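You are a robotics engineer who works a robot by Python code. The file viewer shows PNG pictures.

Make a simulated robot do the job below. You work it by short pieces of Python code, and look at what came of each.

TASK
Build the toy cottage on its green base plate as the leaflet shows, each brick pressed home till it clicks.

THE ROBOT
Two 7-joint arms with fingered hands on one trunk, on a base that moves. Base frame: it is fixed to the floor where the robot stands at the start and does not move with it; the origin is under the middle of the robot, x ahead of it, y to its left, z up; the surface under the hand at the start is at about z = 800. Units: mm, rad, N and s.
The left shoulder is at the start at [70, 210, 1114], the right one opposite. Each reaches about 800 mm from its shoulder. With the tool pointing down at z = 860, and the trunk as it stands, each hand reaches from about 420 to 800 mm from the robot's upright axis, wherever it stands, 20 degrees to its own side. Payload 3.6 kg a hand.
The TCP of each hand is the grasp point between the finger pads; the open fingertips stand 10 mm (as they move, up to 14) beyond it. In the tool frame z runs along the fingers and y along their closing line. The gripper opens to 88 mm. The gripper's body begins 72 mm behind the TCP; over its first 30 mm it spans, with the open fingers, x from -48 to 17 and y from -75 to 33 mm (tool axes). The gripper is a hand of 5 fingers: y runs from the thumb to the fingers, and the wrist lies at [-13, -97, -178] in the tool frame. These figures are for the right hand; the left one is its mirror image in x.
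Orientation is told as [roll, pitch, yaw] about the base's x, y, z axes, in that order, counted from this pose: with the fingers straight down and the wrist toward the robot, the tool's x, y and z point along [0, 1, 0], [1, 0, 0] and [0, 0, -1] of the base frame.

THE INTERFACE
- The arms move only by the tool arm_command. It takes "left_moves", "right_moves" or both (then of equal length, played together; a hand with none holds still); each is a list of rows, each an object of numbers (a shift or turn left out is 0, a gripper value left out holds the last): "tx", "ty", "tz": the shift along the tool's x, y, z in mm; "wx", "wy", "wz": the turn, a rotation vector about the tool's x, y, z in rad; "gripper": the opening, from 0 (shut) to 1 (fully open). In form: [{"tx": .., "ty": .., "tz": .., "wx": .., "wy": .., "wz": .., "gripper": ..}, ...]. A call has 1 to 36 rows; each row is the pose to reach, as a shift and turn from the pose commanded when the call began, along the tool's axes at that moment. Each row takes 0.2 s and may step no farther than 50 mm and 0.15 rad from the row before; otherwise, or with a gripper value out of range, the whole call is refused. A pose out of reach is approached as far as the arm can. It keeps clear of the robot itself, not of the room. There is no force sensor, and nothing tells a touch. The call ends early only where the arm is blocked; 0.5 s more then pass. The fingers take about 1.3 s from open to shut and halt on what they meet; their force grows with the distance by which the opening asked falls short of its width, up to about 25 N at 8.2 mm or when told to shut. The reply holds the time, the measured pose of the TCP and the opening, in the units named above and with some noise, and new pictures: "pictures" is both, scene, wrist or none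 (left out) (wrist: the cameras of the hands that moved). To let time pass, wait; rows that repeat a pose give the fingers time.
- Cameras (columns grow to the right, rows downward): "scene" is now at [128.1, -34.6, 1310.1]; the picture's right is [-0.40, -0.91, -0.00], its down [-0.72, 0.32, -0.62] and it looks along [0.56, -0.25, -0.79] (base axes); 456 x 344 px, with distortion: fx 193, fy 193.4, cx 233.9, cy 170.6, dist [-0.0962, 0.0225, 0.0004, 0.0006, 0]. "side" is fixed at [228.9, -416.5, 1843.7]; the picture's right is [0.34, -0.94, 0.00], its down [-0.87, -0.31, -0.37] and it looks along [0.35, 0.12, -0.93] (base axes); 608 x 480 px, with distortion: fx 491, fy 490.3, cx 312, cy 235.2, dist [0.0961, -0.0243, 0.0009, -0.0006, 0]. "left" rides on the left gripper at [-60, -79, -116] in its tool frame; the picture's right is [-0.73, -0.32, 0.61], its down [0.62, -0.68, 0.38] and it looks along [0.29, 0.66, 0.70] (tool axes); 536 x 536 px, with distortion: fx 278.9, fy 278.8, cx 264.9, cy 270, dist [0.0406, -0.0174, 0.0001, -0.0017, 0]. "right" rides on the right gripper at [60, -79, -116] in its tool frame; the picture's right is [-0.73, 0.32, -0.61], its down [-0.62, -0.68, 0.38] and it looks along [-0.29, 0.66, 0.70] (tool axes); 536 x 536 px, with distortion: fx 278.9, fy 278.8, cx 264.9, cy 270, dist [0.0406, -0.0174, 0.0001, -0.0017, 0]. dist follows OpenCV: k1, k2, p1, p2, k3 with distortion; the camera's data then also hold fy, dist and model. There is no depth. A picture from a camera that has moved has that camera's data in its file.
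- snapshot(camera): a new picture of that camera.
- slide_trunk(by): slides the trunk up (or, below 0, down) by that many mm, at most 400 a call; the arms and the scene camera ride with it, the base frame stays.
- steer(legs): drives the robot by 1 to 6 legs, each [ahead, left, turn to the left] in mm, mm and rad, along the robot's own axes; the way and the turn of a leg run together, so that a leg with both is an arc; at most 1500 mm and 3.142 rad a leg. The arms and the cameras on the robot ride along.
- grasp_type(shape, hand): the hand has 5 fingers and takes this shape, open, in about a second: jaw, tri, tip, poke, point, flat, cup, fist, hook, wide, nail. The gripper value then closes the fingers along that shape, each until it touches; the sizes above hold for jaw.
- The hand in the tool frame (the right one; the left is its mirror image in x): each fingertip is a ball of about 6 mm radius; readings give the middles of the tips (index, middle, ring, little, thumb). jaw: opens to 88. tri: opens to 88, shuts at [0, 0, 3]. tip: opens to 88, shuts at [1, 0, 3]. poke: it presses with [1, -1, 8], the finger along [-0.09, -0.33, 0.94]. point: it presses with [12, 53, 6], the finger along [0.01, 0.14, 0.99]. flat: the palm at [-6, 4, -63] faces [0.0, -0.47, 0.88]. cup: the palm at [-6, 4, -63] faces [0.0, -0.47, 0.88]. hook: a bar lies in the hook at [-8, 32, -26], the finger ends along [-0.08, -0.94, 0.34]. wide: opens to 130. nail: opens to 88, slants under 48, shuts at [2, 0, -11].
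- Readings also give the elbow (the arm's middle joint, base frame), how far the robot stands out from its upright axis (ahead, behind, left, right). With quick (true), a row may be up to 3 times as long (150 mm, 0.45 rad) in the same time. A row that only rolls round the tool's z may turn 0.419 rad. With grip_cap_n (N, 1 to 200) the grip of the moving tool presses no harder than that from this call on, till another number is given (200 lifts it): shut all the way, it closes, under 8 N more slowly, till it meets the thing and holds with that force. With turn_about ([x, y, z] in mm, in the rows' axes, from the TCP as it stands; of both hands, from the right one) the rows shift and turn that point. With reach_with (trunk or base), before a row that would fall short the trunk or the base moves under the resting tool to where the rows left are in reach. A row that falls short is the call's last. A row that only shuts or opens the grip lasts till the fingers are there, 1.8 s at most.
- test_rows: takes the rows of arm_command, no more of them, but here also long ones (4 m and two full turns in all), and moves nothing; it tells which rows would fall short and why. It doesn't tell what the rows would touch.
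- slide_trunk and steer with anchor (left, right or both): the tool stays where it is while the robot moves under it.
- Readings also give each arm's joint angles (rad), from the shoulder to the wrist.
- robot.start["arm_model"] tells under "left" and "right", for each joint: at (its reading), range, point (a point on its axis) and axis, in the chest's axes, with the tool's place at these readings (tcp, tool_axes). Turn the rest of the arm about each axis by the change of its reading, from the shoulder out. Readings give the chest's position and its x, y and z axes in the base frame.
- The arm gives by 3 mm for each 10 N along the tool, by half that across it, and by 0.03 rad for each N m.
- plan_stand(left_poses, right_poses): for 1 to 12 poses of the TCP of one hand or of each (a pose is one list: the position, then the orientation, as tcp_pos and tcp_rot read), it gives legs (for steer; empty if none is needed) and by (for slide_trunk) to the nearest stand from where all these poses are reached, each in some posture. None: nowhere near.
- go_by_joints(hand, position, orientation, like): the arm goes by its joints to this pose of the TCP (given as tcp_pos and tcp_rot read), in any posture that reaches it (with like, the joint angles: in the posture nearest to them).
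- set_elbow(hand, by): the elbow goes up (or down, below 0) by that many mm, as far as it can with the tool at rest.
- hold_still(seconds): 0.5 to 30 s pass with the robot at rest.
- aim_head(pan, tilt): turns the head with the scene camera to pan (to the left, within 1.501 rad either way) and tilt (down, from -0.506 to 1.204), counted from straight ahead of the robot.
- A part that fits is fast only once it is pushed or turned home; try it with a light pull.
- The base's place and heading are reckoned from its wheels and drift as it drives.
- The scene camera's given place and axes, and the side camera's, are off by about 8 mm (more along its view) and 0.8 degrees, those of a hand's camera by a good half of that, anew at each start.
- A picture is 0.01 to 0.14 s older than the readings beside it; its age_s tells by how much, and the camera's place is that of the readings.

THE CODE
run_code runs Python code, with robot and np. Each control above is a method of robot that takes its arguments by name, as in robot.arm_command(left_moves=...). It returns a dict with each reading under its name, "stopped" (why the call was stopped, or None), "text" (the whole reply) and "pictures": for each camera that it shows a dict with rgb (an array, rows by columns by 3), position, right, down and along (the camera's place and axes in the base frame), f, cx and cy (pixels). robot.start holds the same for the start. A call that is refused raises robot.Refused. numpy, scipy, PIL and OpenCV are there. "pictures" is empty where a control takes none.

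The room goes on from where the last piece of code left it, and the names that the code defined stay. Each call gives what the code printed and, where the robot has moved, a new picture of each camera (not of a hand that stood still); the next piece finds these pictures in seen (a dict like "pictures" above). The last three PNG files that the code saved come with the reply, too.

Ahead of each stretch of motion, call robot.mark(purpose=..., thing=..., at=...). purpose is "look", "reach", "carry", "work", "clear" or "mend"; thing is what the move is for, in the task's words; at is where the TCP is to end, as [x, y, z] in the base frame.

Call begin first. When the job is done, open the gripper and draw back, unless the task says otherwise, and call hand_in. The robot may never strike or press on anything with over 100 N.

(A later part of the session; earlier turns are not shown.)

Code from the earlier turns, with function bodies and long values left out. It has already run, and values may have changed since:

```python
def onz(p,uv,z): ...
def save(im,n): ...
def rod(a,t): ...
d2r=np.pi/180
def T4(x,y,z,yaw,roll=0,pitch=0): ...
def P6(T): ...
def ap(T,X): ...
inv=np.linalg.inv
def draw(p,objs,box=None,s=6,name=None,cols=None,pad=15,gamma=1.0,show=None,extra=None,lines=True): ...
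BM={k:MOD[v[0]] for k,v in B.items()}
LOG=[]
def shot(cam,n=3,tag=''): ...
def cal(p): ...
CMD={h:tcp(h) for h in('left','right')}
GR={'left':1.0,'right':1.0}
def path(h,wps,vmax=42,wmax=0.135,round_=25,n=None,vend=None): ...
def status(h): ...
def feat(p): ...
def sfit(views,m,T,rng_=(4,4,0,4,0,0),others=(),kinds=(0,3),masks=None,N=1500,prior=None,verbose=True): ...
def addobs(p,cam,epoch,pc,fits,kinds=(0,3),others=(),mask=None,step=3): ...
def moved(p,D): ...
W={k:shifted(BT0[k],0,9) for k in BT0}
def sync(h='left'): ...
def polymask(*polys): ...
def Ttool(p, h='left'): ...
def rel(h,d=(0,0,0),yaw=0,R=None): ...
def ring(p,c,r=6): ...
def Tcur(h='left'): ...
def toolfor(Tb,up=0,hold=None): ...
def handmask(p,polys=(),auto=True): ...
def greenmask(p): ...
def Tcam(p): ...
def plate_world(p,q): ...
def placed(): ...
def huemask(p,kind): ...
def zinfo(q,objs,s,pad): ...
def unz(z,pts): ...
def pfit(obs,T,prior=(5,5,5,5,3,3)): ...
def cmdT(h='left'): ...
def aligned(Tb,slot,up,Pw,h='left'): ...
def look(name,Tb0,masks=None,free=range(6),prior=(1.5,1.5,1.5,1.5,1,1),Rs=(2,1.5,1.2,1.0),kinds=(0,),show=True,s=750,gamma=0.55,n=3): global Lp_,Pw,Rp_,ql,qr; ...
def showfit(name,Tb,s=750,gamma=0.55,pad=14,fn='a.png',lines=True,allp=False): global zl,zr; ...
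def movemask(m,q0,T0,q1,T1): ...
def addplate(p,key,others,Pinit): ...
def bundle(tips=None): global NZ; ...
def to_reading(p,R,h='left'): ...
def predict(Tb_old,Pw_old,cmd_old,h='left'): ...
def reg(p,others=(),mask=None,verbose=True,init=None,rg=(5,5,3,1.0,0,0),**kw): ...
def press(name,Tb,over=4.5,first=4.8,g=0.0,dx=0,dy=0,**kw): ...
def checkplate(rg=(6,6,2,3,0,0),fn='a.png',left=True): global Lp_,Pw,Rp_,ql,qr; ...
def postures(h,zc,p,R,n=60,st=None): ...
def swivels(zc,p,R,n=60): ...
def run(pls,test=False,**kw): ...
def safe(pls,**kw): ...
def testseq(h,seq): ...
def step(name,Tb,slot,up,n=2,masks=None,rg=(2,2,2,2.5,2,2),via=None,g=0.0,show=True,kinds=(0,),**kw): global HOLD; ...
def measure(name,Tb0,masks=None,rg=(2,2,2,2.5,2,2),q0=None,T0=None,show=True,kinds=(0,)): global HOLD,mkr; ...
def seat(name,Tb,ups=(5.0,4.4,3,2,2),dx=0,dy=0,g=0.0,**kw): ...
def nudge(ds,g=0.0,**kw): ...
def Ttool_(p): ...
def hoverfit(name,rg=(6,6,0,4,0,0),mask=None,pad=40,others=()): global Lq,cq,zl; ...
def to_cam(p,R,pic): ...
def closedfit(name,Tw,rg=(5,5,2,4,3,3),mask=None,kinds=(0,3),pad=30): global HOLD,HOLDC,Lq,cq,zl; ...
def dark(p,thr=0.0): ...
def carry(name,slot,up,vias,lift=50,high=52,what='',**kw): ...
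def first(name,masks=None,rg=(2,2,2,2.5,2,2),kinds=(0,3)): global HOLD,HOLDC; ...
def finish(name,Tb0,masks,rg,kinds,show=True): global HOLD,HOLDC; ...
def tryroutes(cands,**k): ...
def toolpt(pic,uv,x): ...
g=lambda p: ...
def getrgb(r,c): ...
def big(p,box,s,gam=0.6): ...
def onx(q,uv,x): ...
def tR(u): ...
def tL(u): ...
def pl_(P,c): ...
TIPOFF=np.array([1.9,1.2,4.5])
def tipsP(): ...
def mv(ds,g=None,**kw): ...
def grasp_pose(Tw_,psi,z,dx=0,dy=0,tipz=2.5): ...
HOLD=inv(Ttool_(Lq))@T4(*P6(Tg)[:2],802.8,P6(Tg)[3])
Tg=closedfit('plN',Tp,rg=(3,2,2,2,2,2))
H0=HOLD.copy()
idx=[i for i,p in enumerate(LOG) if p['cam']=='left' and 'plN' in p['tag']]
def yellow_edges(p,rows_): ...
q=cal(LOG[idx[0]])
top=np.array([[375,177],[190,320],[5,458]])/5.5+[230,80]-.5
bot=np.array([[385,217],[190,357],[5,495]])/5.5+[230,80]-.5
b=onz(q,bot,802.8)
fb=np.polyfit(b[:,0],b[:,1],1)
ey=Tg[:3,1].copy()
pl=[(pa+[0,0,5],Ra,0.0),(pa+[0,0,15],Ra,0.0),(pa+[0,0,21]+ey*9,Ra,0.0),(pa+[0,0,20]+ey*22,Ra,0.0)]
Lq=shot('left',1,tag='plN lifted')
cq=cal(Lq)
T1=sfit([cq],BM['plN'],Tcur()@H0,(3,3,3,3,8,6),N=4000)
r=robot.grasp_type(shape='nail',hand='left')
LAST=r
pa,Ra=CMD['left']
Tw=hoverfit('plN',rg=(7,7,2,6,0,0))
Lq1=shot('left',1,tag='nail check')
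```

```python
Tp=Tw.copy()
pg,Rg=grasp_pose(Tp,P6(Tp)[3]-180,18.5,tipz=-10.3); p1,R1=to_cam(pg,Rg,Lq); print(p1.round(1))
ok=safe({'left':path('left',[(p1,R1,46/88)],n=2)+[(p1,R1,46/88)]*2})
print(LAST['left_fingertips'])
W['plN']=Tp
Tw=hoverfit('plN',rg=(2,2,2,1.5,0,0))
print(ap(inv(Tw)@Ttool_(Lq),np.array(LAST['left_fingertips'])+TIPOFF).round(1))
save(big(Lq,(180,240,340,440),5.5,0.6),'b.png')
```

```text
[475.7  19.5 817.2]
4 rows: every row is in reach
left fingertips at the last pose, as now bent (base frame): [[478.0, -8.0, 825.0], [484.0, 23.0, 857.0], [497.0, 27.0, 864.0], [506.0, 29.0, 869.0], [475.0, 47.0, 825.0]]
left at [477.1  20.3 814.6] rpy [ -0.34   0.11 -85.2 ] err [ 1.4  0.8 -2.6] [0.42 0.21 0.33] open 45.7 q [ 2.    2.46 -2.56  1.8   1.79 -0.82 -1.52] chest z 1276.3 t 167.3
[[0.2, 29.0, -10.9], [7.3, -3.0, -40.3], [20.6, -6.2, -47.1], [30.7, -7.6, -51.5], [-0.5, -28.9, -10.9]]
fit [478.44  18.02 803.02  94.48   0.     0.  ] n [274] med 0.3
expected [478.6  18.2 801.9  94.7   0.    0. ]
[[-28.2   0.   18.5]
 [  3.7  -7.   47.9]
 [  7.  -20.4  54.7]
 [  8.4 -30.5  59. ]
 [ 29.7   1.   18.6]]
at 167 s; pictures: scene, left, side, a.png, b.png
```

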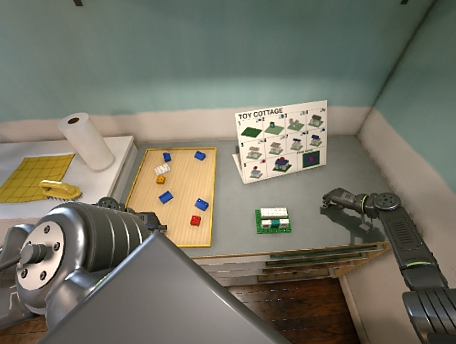

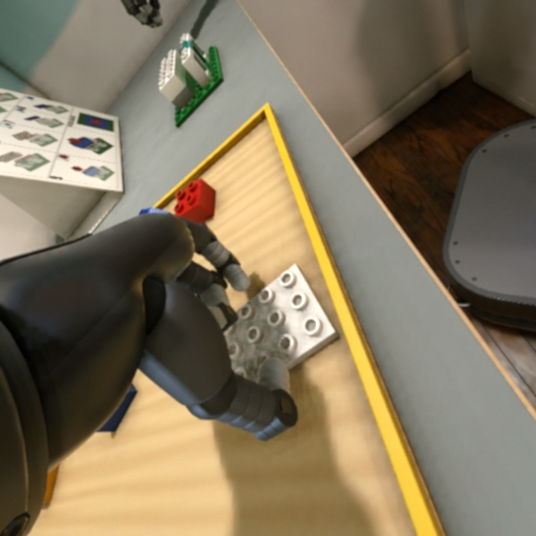

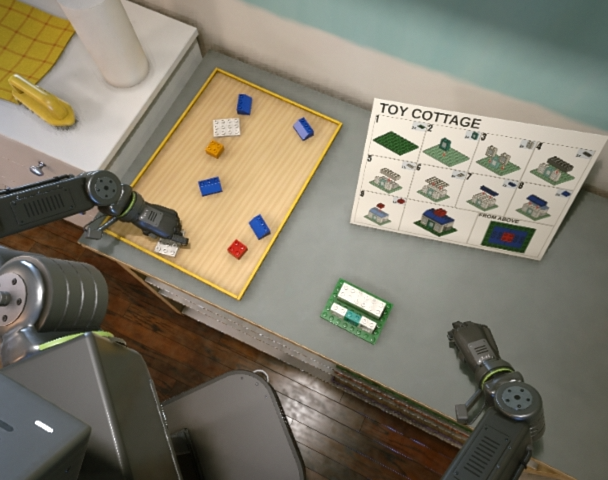

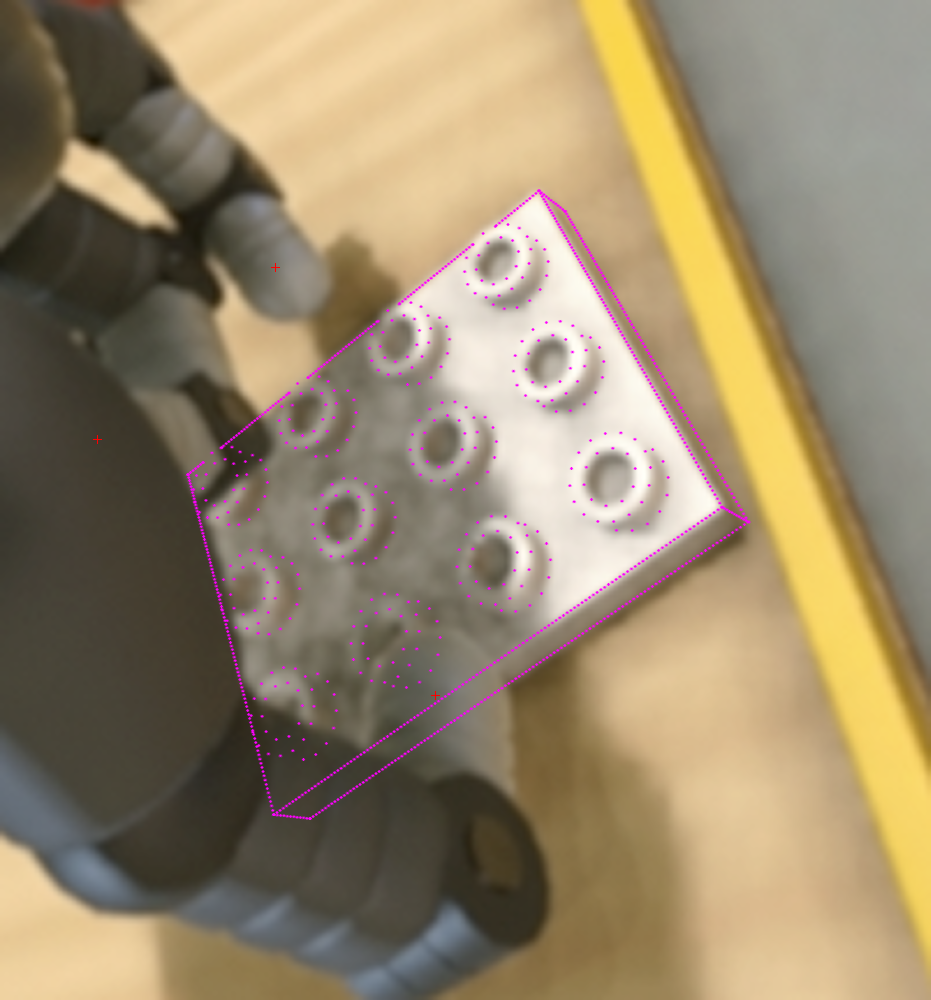

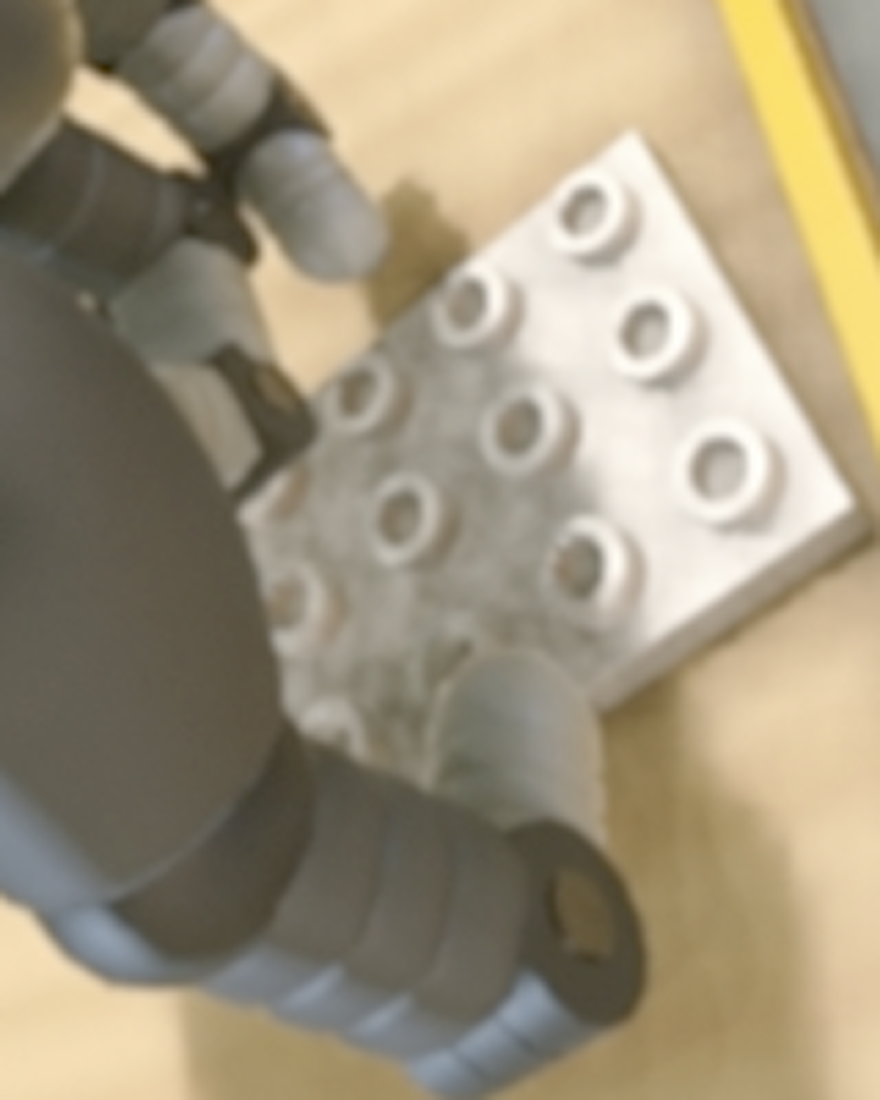

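```python
print('thumb IP',toolpt(Lq,np.array([[286.4,406.4]]),-5.8),'tip',np.array(LAST['left_fingertips'][4])+TIPOFF)
Tp=Tw.copy(); pa,Ra=CMD['left']; o=Tp[:3,:3]@np.array([-0.6,-0.4,0]); g_=47.8/88
ok=safe({'left':[(pa+o,Ra,g_),(pa+o+[0,0,-2],Ra,g_),(pa+o+[0,0,-5],Ra,g_),(pa+o+[0,0,-8],Ra,g_),(pa+o+[0,0,-11],Ra,g_),(pa+o+[0,0,-13.5],Ra,g_)]})
print(LAST['left_fingertips'])
Tg=closedfit('plN',Tp,rg=(3,2,2,2,2,3))
print(ap(inv(HOLD),np.array(LAST['left_fingertips'])+TIPOFF)[[0,4]].round(1))
```

```text
thumb IP [[ -5.8 -46.8 -19.3]] tip [  1.4 -27.7  -6.4]
6 rows: every row is in reach
left fingertips at the last pose, as now bent (base frame): [[480.0, -10.0, 813.0], [484.0, 23.0, 842.0], [498.0, 27.0, 849.0], [508.0, 29.0, 854.0], [475.0, 48.0, 813.0]]
left at [478.2  18.9 802.7] rpy [ -0.23   0.23 -85.2 ] err [ 2. -0. -1.] [0.54 0.1  0.33] open 47.2 q [ 2.09  2.53 -2.56  1.76  1.71 -0.89 -1.52] chest z 1276.8 t 169.2
[[0.8, 30.4, -10.8], [7.3, -3.0, -40.3], [20.6, -6.2, -47.1], [30.7, -7.6, -51.5], [-0.4, -29.6, -10.6]]
fit [478.75  16.76 802.61  94.56   0.14   0.25] n [242] med 0.28
tips in brick frame [[-28.8, 0.9, 10.4], [4.5, -5.5, 40.1], [7.7, -18.8, 46.9], [9.1, -28.9, 51.3], [31.2, 2.3, 10.6]]
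[[-29.9  -1.    5.9]
 [ 30.1   0.4   6.1]]
at 169 s; pictures: scene, left, side, a.png
```

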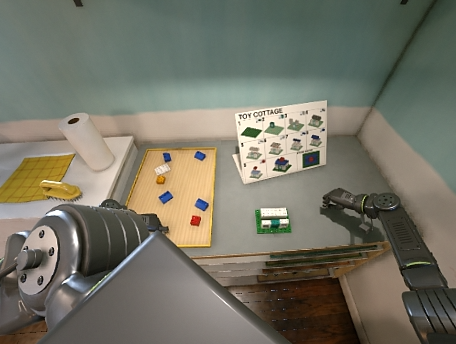

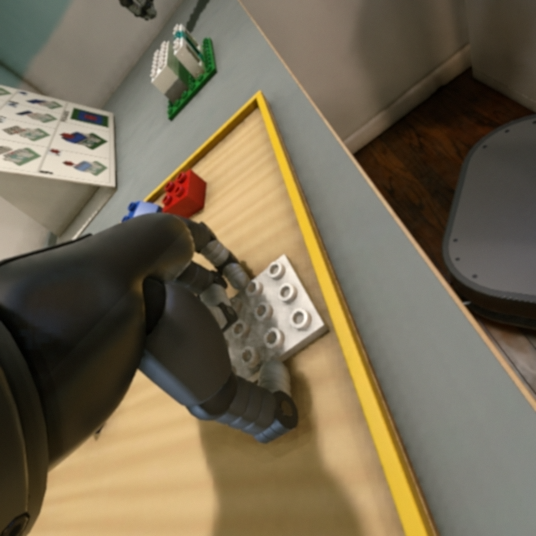

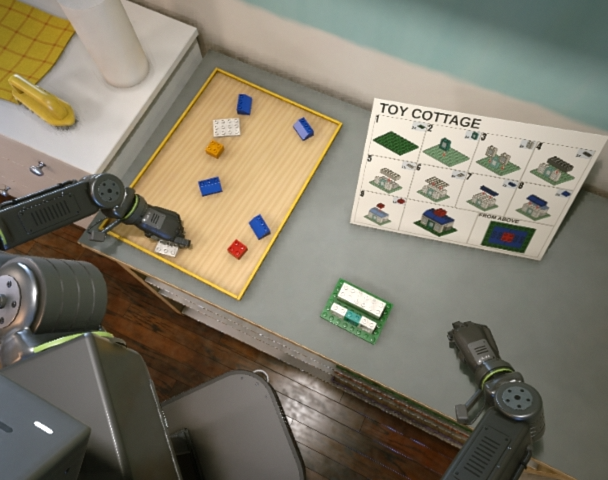

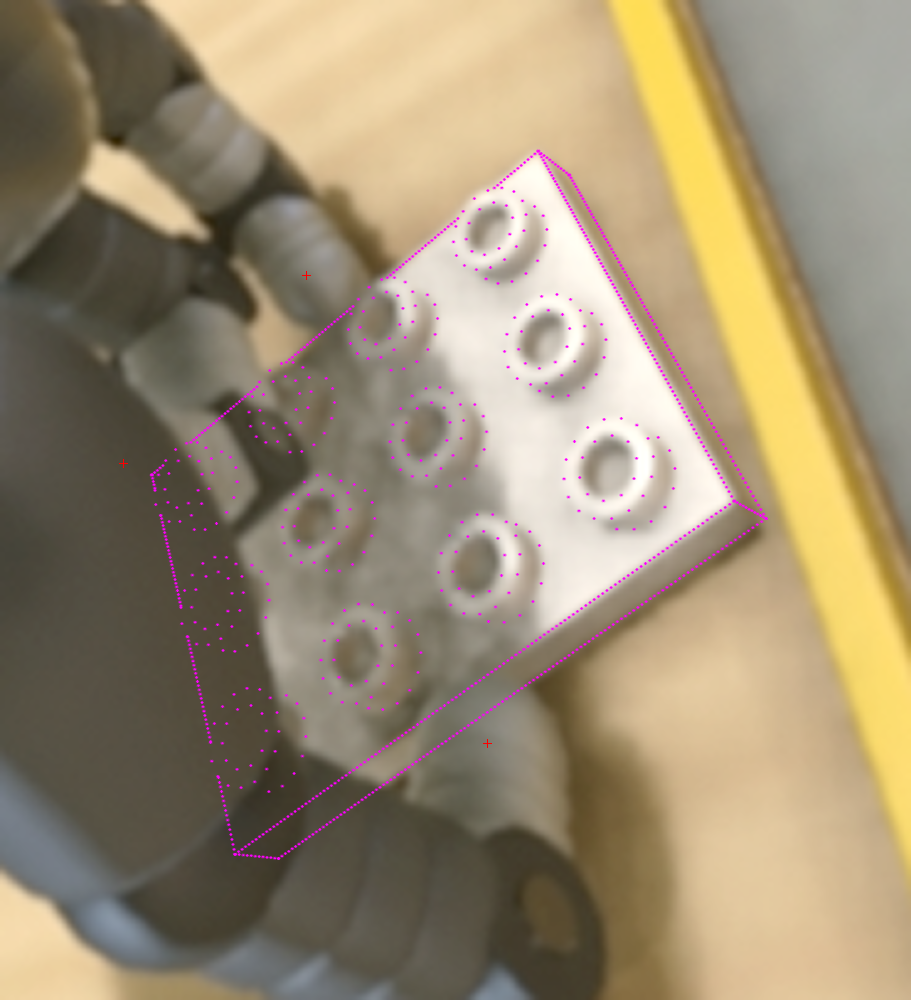

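```python
pa,Ra=CMD['left']
ok=safe({'left':[(pa+[0,0,-1.0],Ra,0.0),(pa+[0,0,-1.0],Ra,0.0),(pa+[0,0,-1.0],Ra,0.0)]},grip_cap_n=5)
print(LAST['left_fingertips']); print(LAST['text'][:300])
Hp=HOLD.copy()
Tg=closedfit('plN',Tg,rg=(3,2,2,2,2,3)); H0=HOLD.copy(); print(P6(inv(Hp)@HOLD).round(2))
print(ap(inv(HOLD),np.array(LAST['left_fingertips'])+TIPOFF)[[0,4]].round(1))
```

```text
3 rows: every row is in reach
left fingertips at the last pose, as now bent (base frame): [[480.0, -11.0, 812.0], [484.0, 23.0, 841.0], [498.0, 27.0, 848.0], [508.0, 29.0, 853.0], [475.0, 49.0, 812.0]]
left at [477.8  18.9 802.3] rpy [ -0.23   0.   -85.2 ] err [ 1.6 -0.  -0.4] [0.31 0.09 0.33] open 43.4 q [ 2.09  2.53 -2.56  1.76  1.71 -0.89 -1.52] chest z 1276.8 t 170.5
[[0.1, 27.1, -11.2], [6.7, -3.6, -45.8], [22.0, -6.8, -51.2], [30.5, -5.3, -55.6], [-1.3, -27.3, -11.8]]
clock: 170.5
left_tcp_pos: [477.8, 18.9, 802.3]
left_tcp_rot: [-0.004, 0.0, -1.487]
left_opening: 43.4
left_shape: nail
left_fingertips: [[0.1, 27.1, -11.2], [6.7, -3.6, -45.8], [22.0, -6.8, -51.2], [30.5, -5.3, -55.6], [-1.3, -27.3, -11.8]]
left_joint angles: [2.094, 2.529, -2.562, 1.758, 1.71, -0.
fit [478.3   16.73 802.52  94.57   0.25   0.06] n [239] med 0.27
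tips in brick frame [[-24.8, 1.7, 10.6], [5.8, -4.7, 45.3], [9.1, -19.9, 50.7], [7.6, -28.4, 55.1], [29.6, 3.4, 11.4]]
[-0.61 -0.14  0.3  -0.    0.09 -0.2 ]
[[-26.   -0.2   6.1]
 [ 28.4   1.5   6.9]]
at 171 s; pictures: scene, left, side, a.png
```

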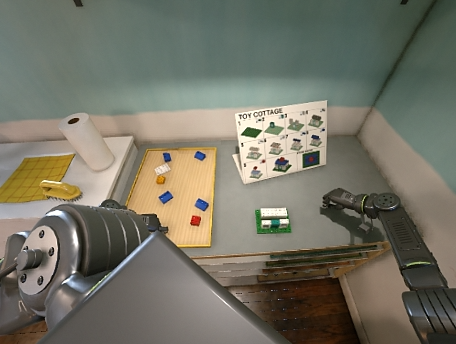

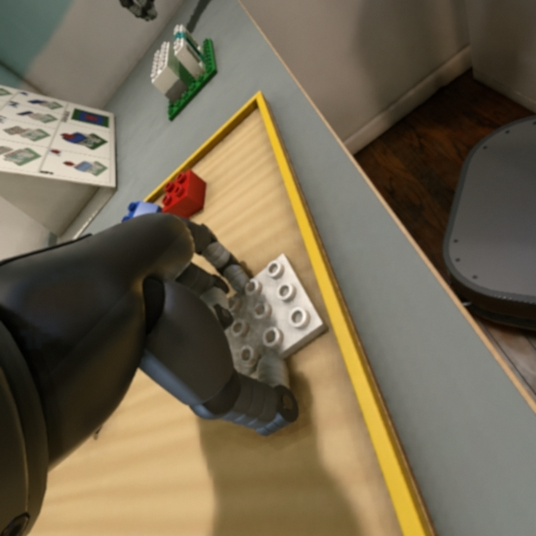

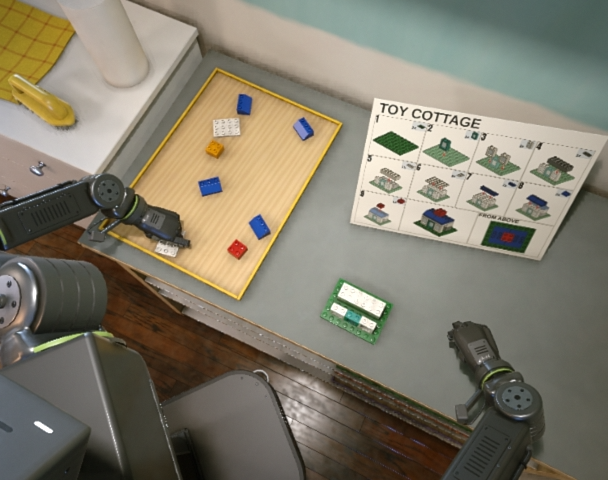

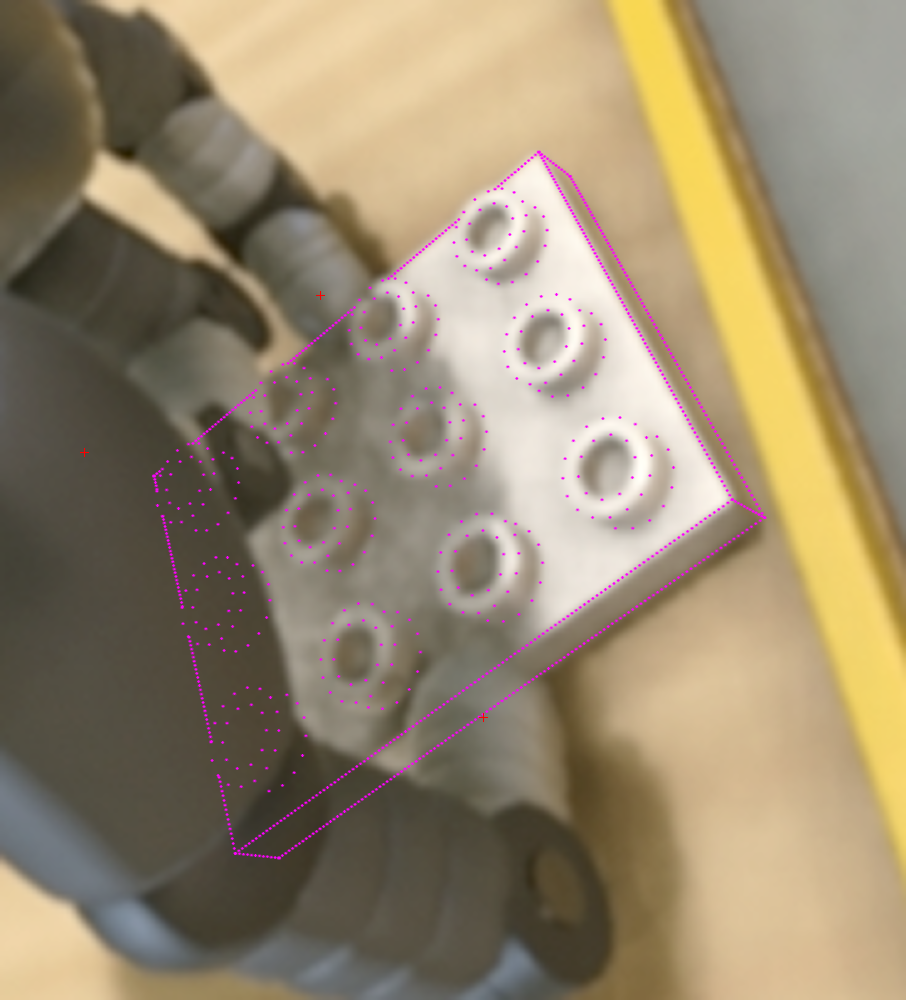

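```python
robot.mark(purpose='carry',thing='first white 3x4 roof plate',at=[457,15,815])
pa,Ra=CMD['left']; ey=Tg[:3,1].copy(); ey[2]=0
pl=[(pa+[0,0,7],Ra,0.0),(pa+[0,0,14]+ey*3,Ra,0.0),(pa+[0,0,14]+ey*20,Ra,0.0)]
ok=safe({'left':pl})
print(LAST['left_fingertips'])
Lq=shot('left',1,tag='plN lifted'); cq=cal(Lq); save(big(Lq,(170,200,400,440),4.5,0.8),'b.png')
T1=sfit([cq],BM['plN'],Tcur()@H0,(3,3,3,3,8,6),N=4000); print(P6(inv(H0)@inv(Ttool_(Lq))@T1).round(2))
draw(cq,[(BM['plN'],T1)],s=1000,name='a.png',gamma=0.7,pad=30);
```

```text
3 rows: every row is in reach
left fingertips at the last pose, as now bent (base frame): [[460.0, -11.0, 826.0], [464.0, 21.0, 861.0], [478.0, 25.0, 866.0], [487.0, 26.0, 871.0], [454.0, 44.0, 827.0]]
left at [456.6  17.8 814.7] rpy [ -0.23   0.11 -85.31] err [ 0.4  0.5 -2. ] [0.43 0.1  0.22] open 41.8 q [ 1.97  2.51 -2.56  1.86  1.75 -0.8  -1.51] chest z 1276.3 t 171.7
[[-1.3, 26.7, -11.3], [6.7, -1.9, -48.2], [20.6, -4.7, -54.6], [31.6, -5.4, -58.2], [-0.5, -26.1, -11.2]]
fit [454.34  15.79 812.12  90.41  10.37  -5.44] n [201] med 0.44
[ 0.85  3.3  -3.96 -3.98 10.13 -5.4 ]
at 172 s; pictures: scene, left, side, b.png, a.png
```

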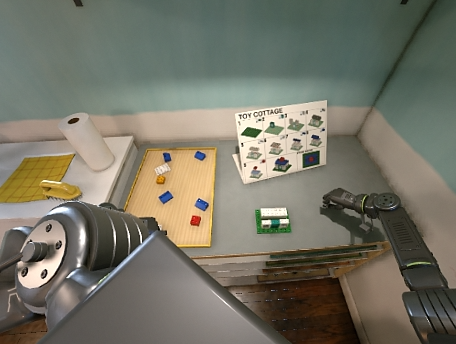

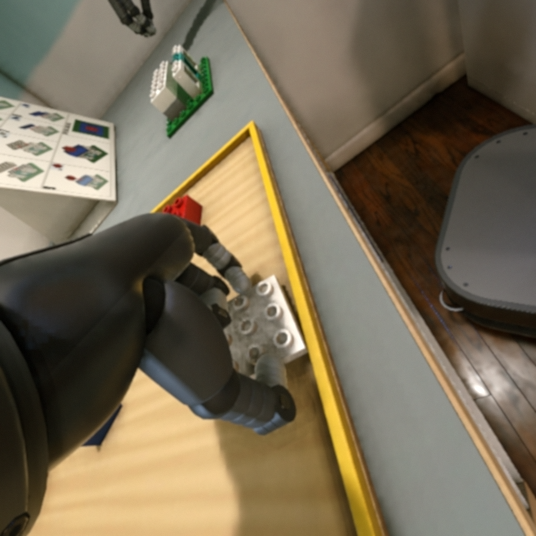

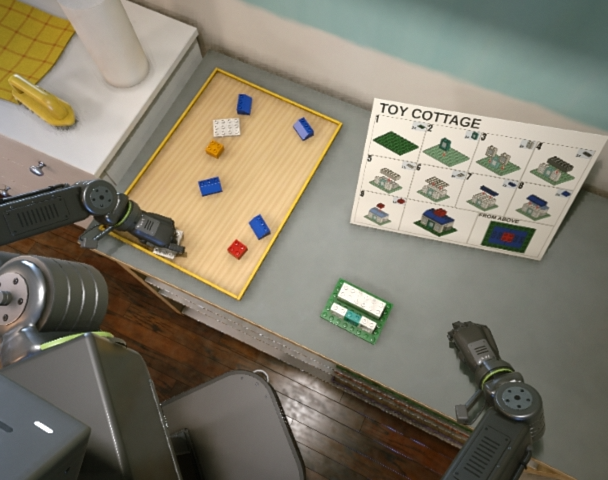

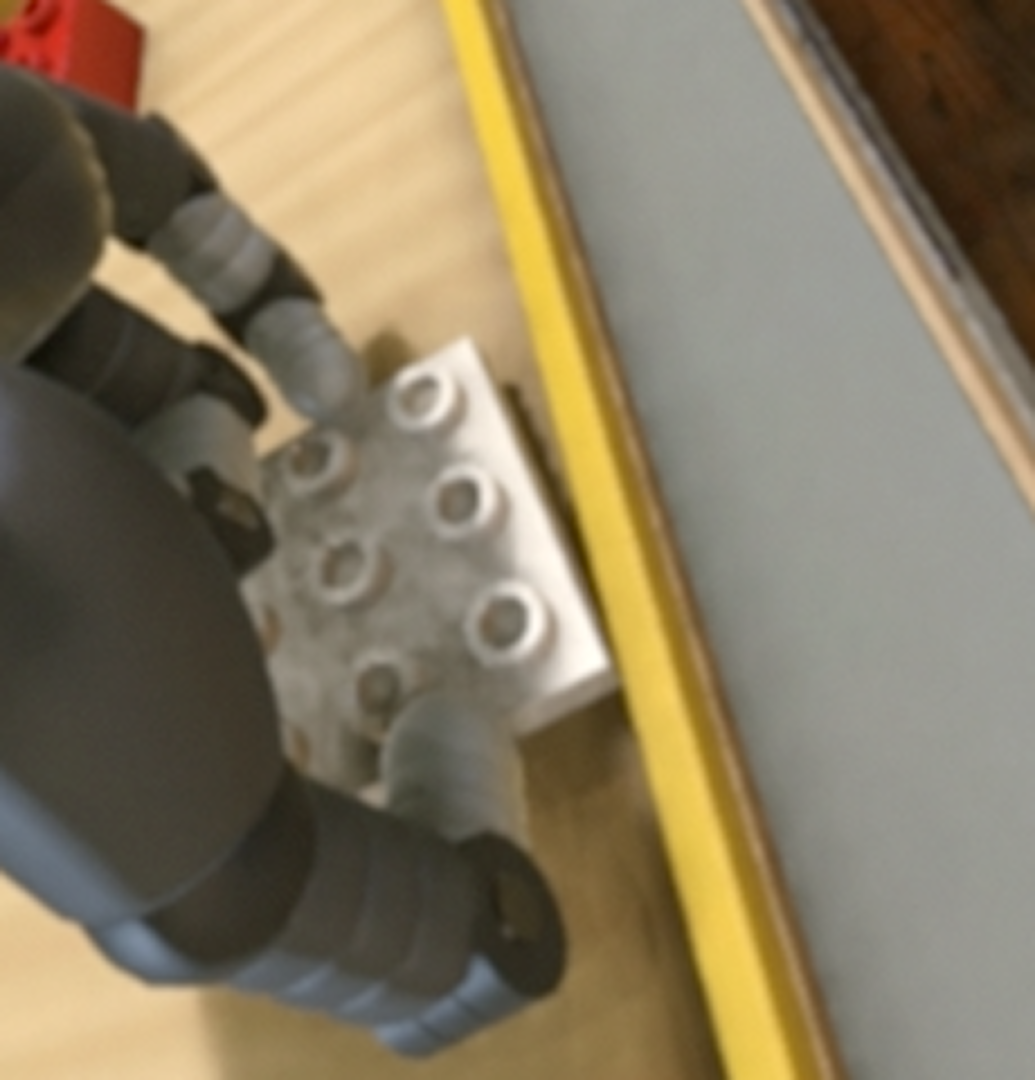

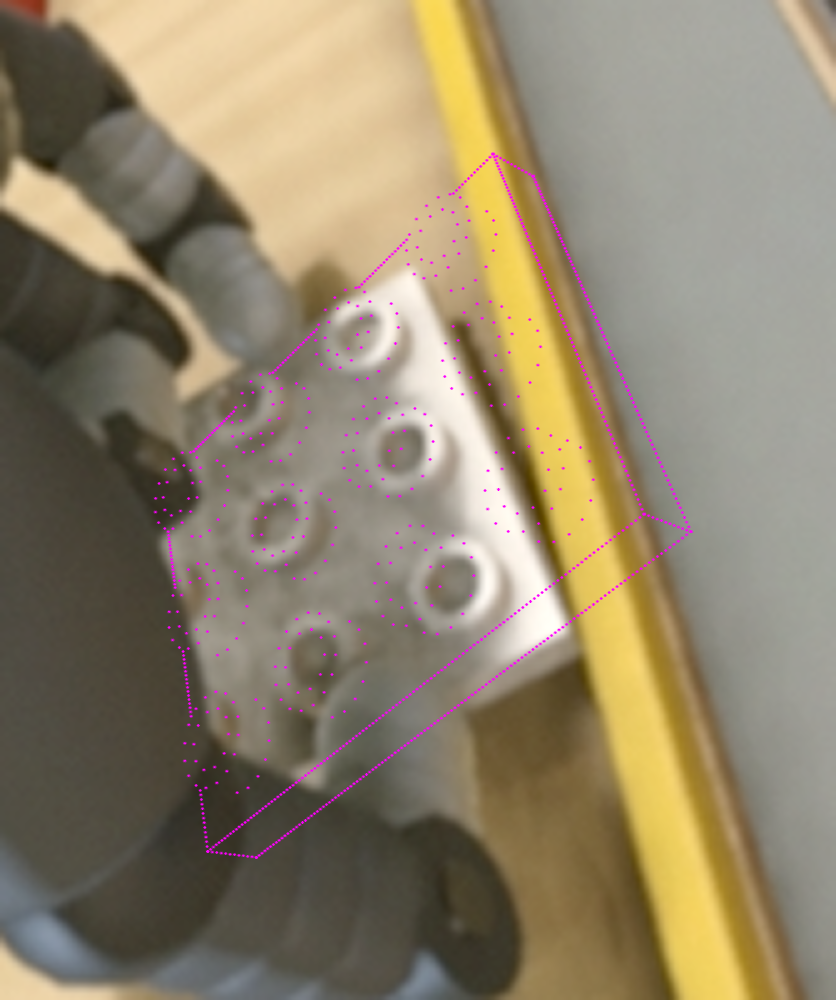

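```python
def ub(u,box,s): return np.array(u,float)/s+np.array(box[:2])-.5
X=[[-16,24,10.4],[0,24,10.4],[16,24,10.4],[-16,8,10.4],[0,8,10.4],[16,8,10.4],[-23.8,31.8,6.4],[23.8,31.8,6.4]]
u=ub([[420,398],[461,500],[505,622],[313,460],[345,567],[378,690],[470,338],[610,668]],(170,200),4.5)
T1=pfit([(cq,np.array(X),u)],T4(468,16,806,95),prior=(30,30,30,30,30,30))
Lq=shot('left',3,tag='plN lifted'); cq=cal(Lq)
T1=sfit([cq],BM['plN'],T1,(2,2,2,2,4,4),N=4000)
print(ap(inv(T1)@Ttool_(Lq),np.array(LAST['left_fingertips'])+TIPOFF)[[0,4]].round(1))
print(ap(T1,[[24,32,0],[-24,32,0],[24,-32,0],[-24,-32,0]]).round(1))
draw(cq,[(BM['plN'],T1)],s=1000,name='a.png',gamma=0.7,pad=30);
```

```text
pfit [472.61  16.36 814.78  92.25 -11.49  -0.6 ] [ 0.4 -0.  -0.1  0.4  0.1  0.1 -0.  -0.  -0.4 -0.1  0.1  0.   0.  -0.1 -0.1 -0.4]
fit [472.89  15.58 814.14  91.94 -11.4   -0.04] n [177] med 0.23
[[-25.5  13.4  11. ]
 [ 27.3  15.   11.4]]
[[440.7  38.5 807.8]
 [442.4  -9.5 807.8]
 [503.4  40.6 820.5]
 [505.1  -7.4 820.4]]
at 172 s; pictures: a.png
```

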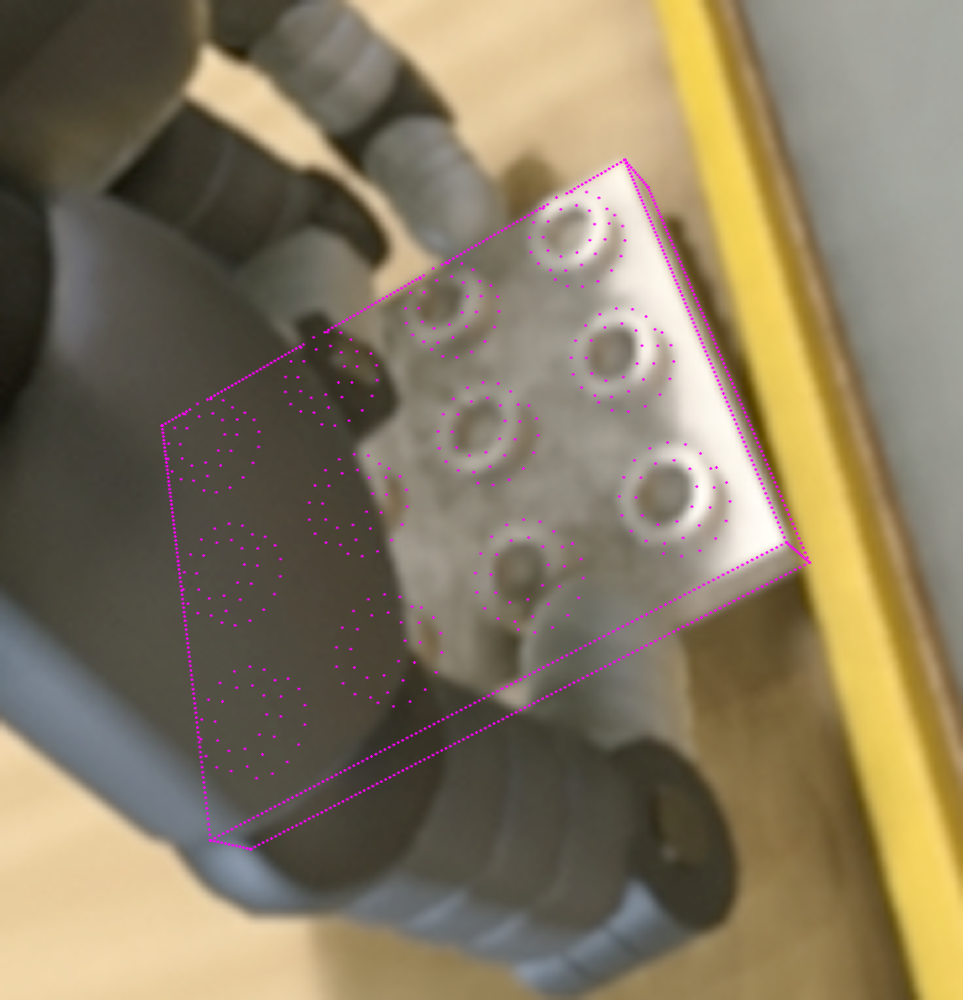

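```python
robot.mark(purpose='mend',thing='first white 3x4 roof plate',at=[443,19,813])
pa,Ra=CMD['left']; nr=np.array([-np.cos(6.8*d2r),np.sin(6.8*d2r),0]); Rz=lambda a: rod([0,0,1],a*d2r)
pl=[(pa+[0,0,7],Rz(-2)@Ra,0.0),(pa+[0,0,8]+nr*8,Rz(-6.5)@Ra,0.0),(pa+[0,0,6]+nr*14,Rz(-8.7)@Ra,0.0),(pa+[0,0,-1.5]+nr*14,Rz(-8.7)@Ra,0.0),(pa+[0,0,-1.5]+nr*14,Rz(-8.7)@Ra,0.0)]
ok=safe({'left':pl})
print(LAST['left_fingertips'])
Lq=shot('left',2,tag='plN lean'); cq=cal(Lq); save(big(Lq,(170,200,400,440),4.5,0.8),'b.png')
T2=sfit([cq],BM['plN'],T4(459,17.5,809,83.5,0,0),(4,4,4,4,12,4),N=6000)
print(ap(inv(T2)@Ttool_(Lq),np.array(LAST['left_fingertips'])+TIPOFF)[[0,4]].round(1))
print(ap(T2,[[24,32,0],[-24,32,0],[24,-32,0],[-24,-32,0]]).round(1))
draw(cq,[(BM['plN'],T2)],s=1000,name='a.png',gamma=0.7,pad=30);
```

```text
5 rows: every row is in reach
left fingertips at the last pose, as now bent (base frame): [[441.0, -8.0, 824.0], [451.0, 20.0, 861.0], [465.0, 22.0, 867.0], [475.0, 22.0, 871.0], [445.0, 45.0, 824.0]]
left at [443.1  19.1 812.7] rpy [ -0.06   0.11 -94.14] err [ 0.8  0.1 -2.5] [ 0.42 -0.14  0.09] open 5.4 q [ 1.99  2.51 -2.56  1.84  1.74 -0.91 -1.64] chest z 1277.3 t 173.3
[[-3.5, 4.9, -10.5], [7.0, -2.9, -40.2], [21.2, -6.0, -46.5], [29.8, -6.4, -52.1], [-1.8, -12.1, -10.9]]
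fit [459.3   23.95 810.64  81.34  -0.56   4.17] n [169] med 0.21
[[-13.5  16.1   7.3]
 [  3.5  15.7   8.9]]
[[431.3  52.4 808.6]
 [424.1   5.1 812.1]
 [494.5  42.8 809.2]
 [487.3  -4.5 812.7]]
at 173 s; pictures: scene, left, side, b.png, a.png
```

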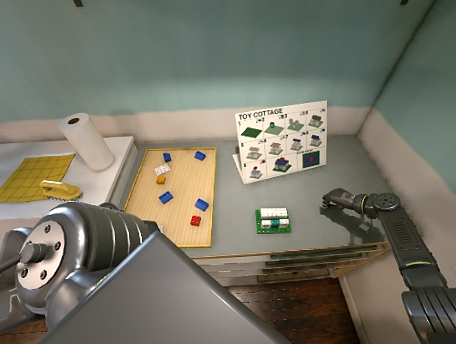

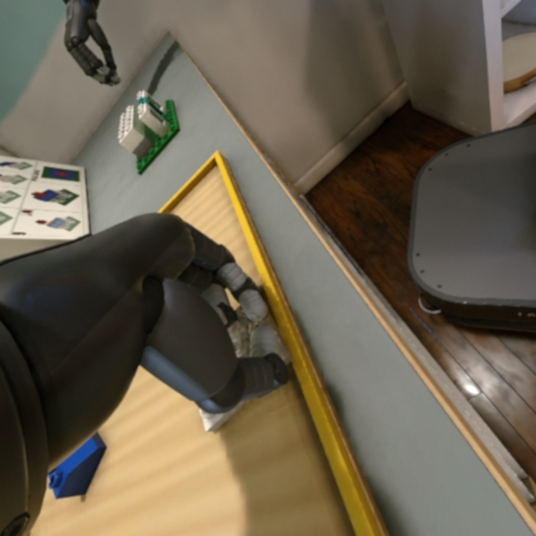

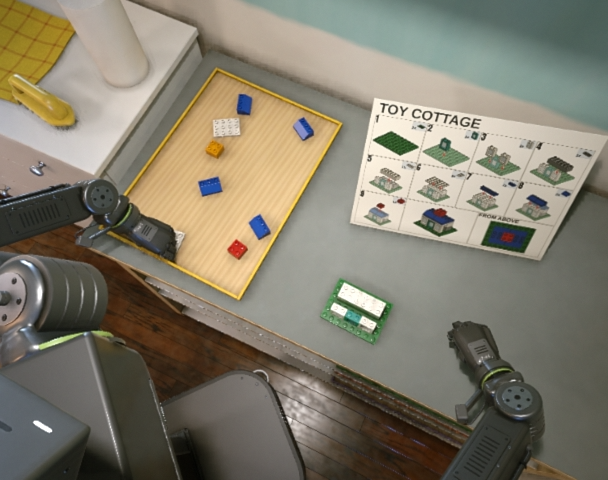

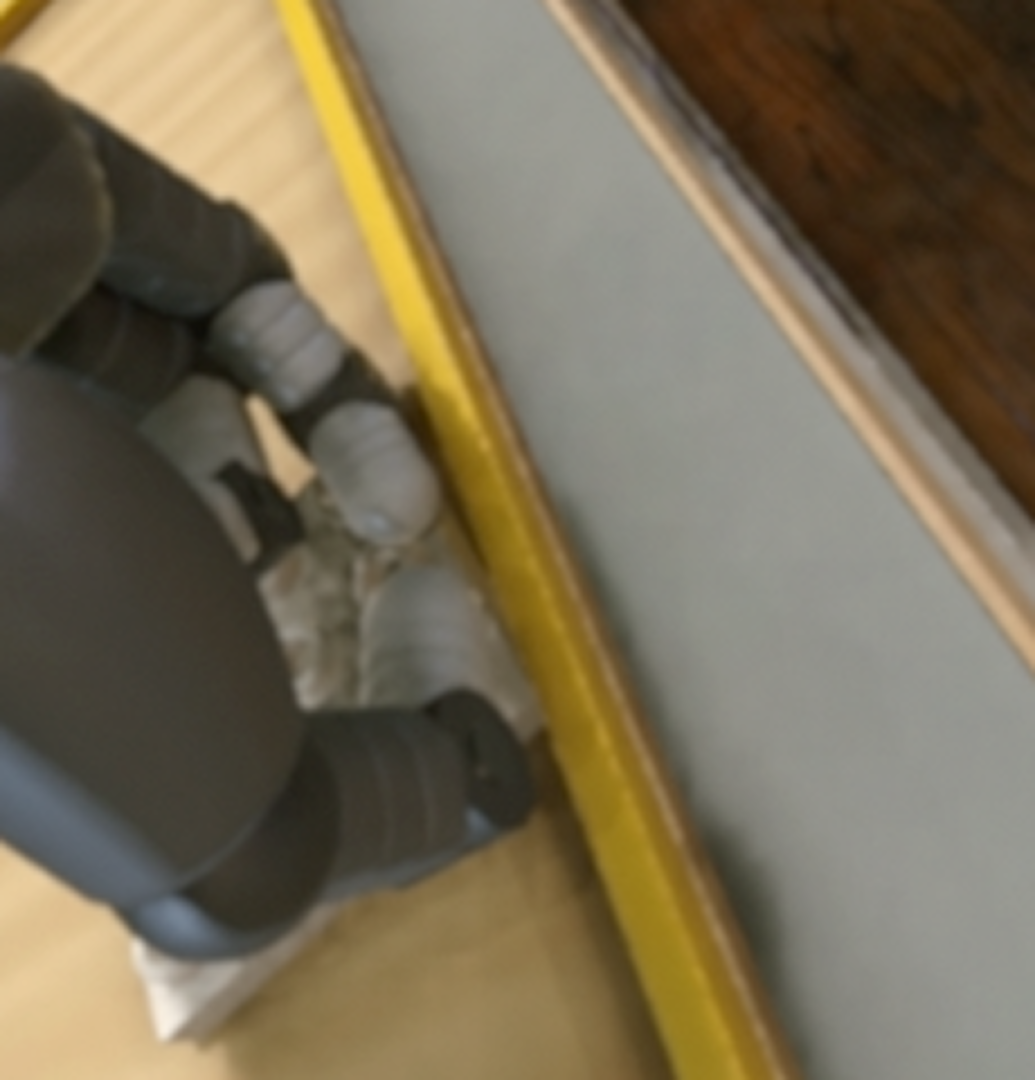

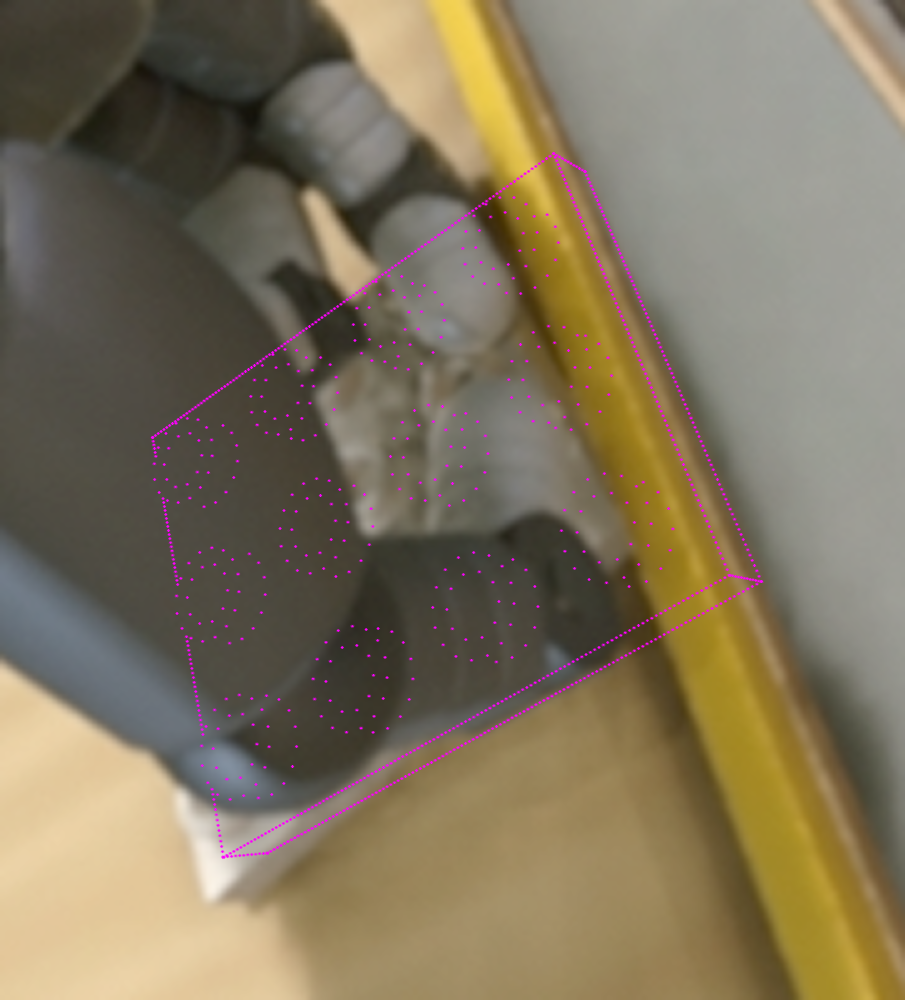

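```python
robot.mark(purpose='mend',thing='first white 3x4 roof plate',at=[471,17,803])
pa,Ra=CMD['left']
pl=[(pa+[0,0,5]-nr*6,Ra,20/88),(pa+[0,0,5]-nr*20,Rz(2)@Ra,40/88),(pa+[0,0,3]-nr*28,Rz(3)@Ra,47.6/88),(pa+[0,0,3]-nr*28,Rz(3)@Ra,47.6/88)]
ok=safe({'left':pl},grip_cap_n=10)
print(LAST['left_fingertips'])
W['plN']=T4(471,17,802.8,88)
Tw=hoverfit('plN',rg=(7,8,2,8,0,0))
print(ap(inv(Tw)@Ttool_(Lq),np.array(LAST['left_fingertips'])+TIPOFF)[[0,4]].round(1))
print(ap(Tw,[[24,32,0],[-24,32,0]]).round(1))
```

```text
4 rows: every row is in reach
left fingertips at the last pose, as now bent (base frame): [[467.0, 11.0, 827.0], [478.0, 19.0, 857.0], [492.0, 21.0, 863.0], [501.0, 22.0, 868.0], [470.0, 28.0, 827.0]]
left at [470.8  15.5 815.8] rpy [ -0.29   0.11 -90.93] err [ 0.7 -0.2 -2.4] [0.43 0.11 0.3 ] open 48.3 q [ 2.    2.44 -2.56  1.81  1.79 -0.87 -1.58] chest z 1275.7 t 174.6
[[-0.1, 28.9, -11.5], [7.0, -2.9, -40.2], [21.2, -6.0, -46.5], [29.8, -6.4, -52.1], [-0.1, -29.7, -10.7]]
fit [472.95  15.79 802.82  93.25   0.     0.  ] n [242] med 0.34
expected [471.   17.  802.8  88.    0.    0. ]
[[-29.9   4.2  20.8]
 [ 28.5   0.   20. ]]
[[439.6  37.9 802.8]
 [442.4 -10.  802.8]]
at 175 s; pictures: scene, left, side, a.png
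```

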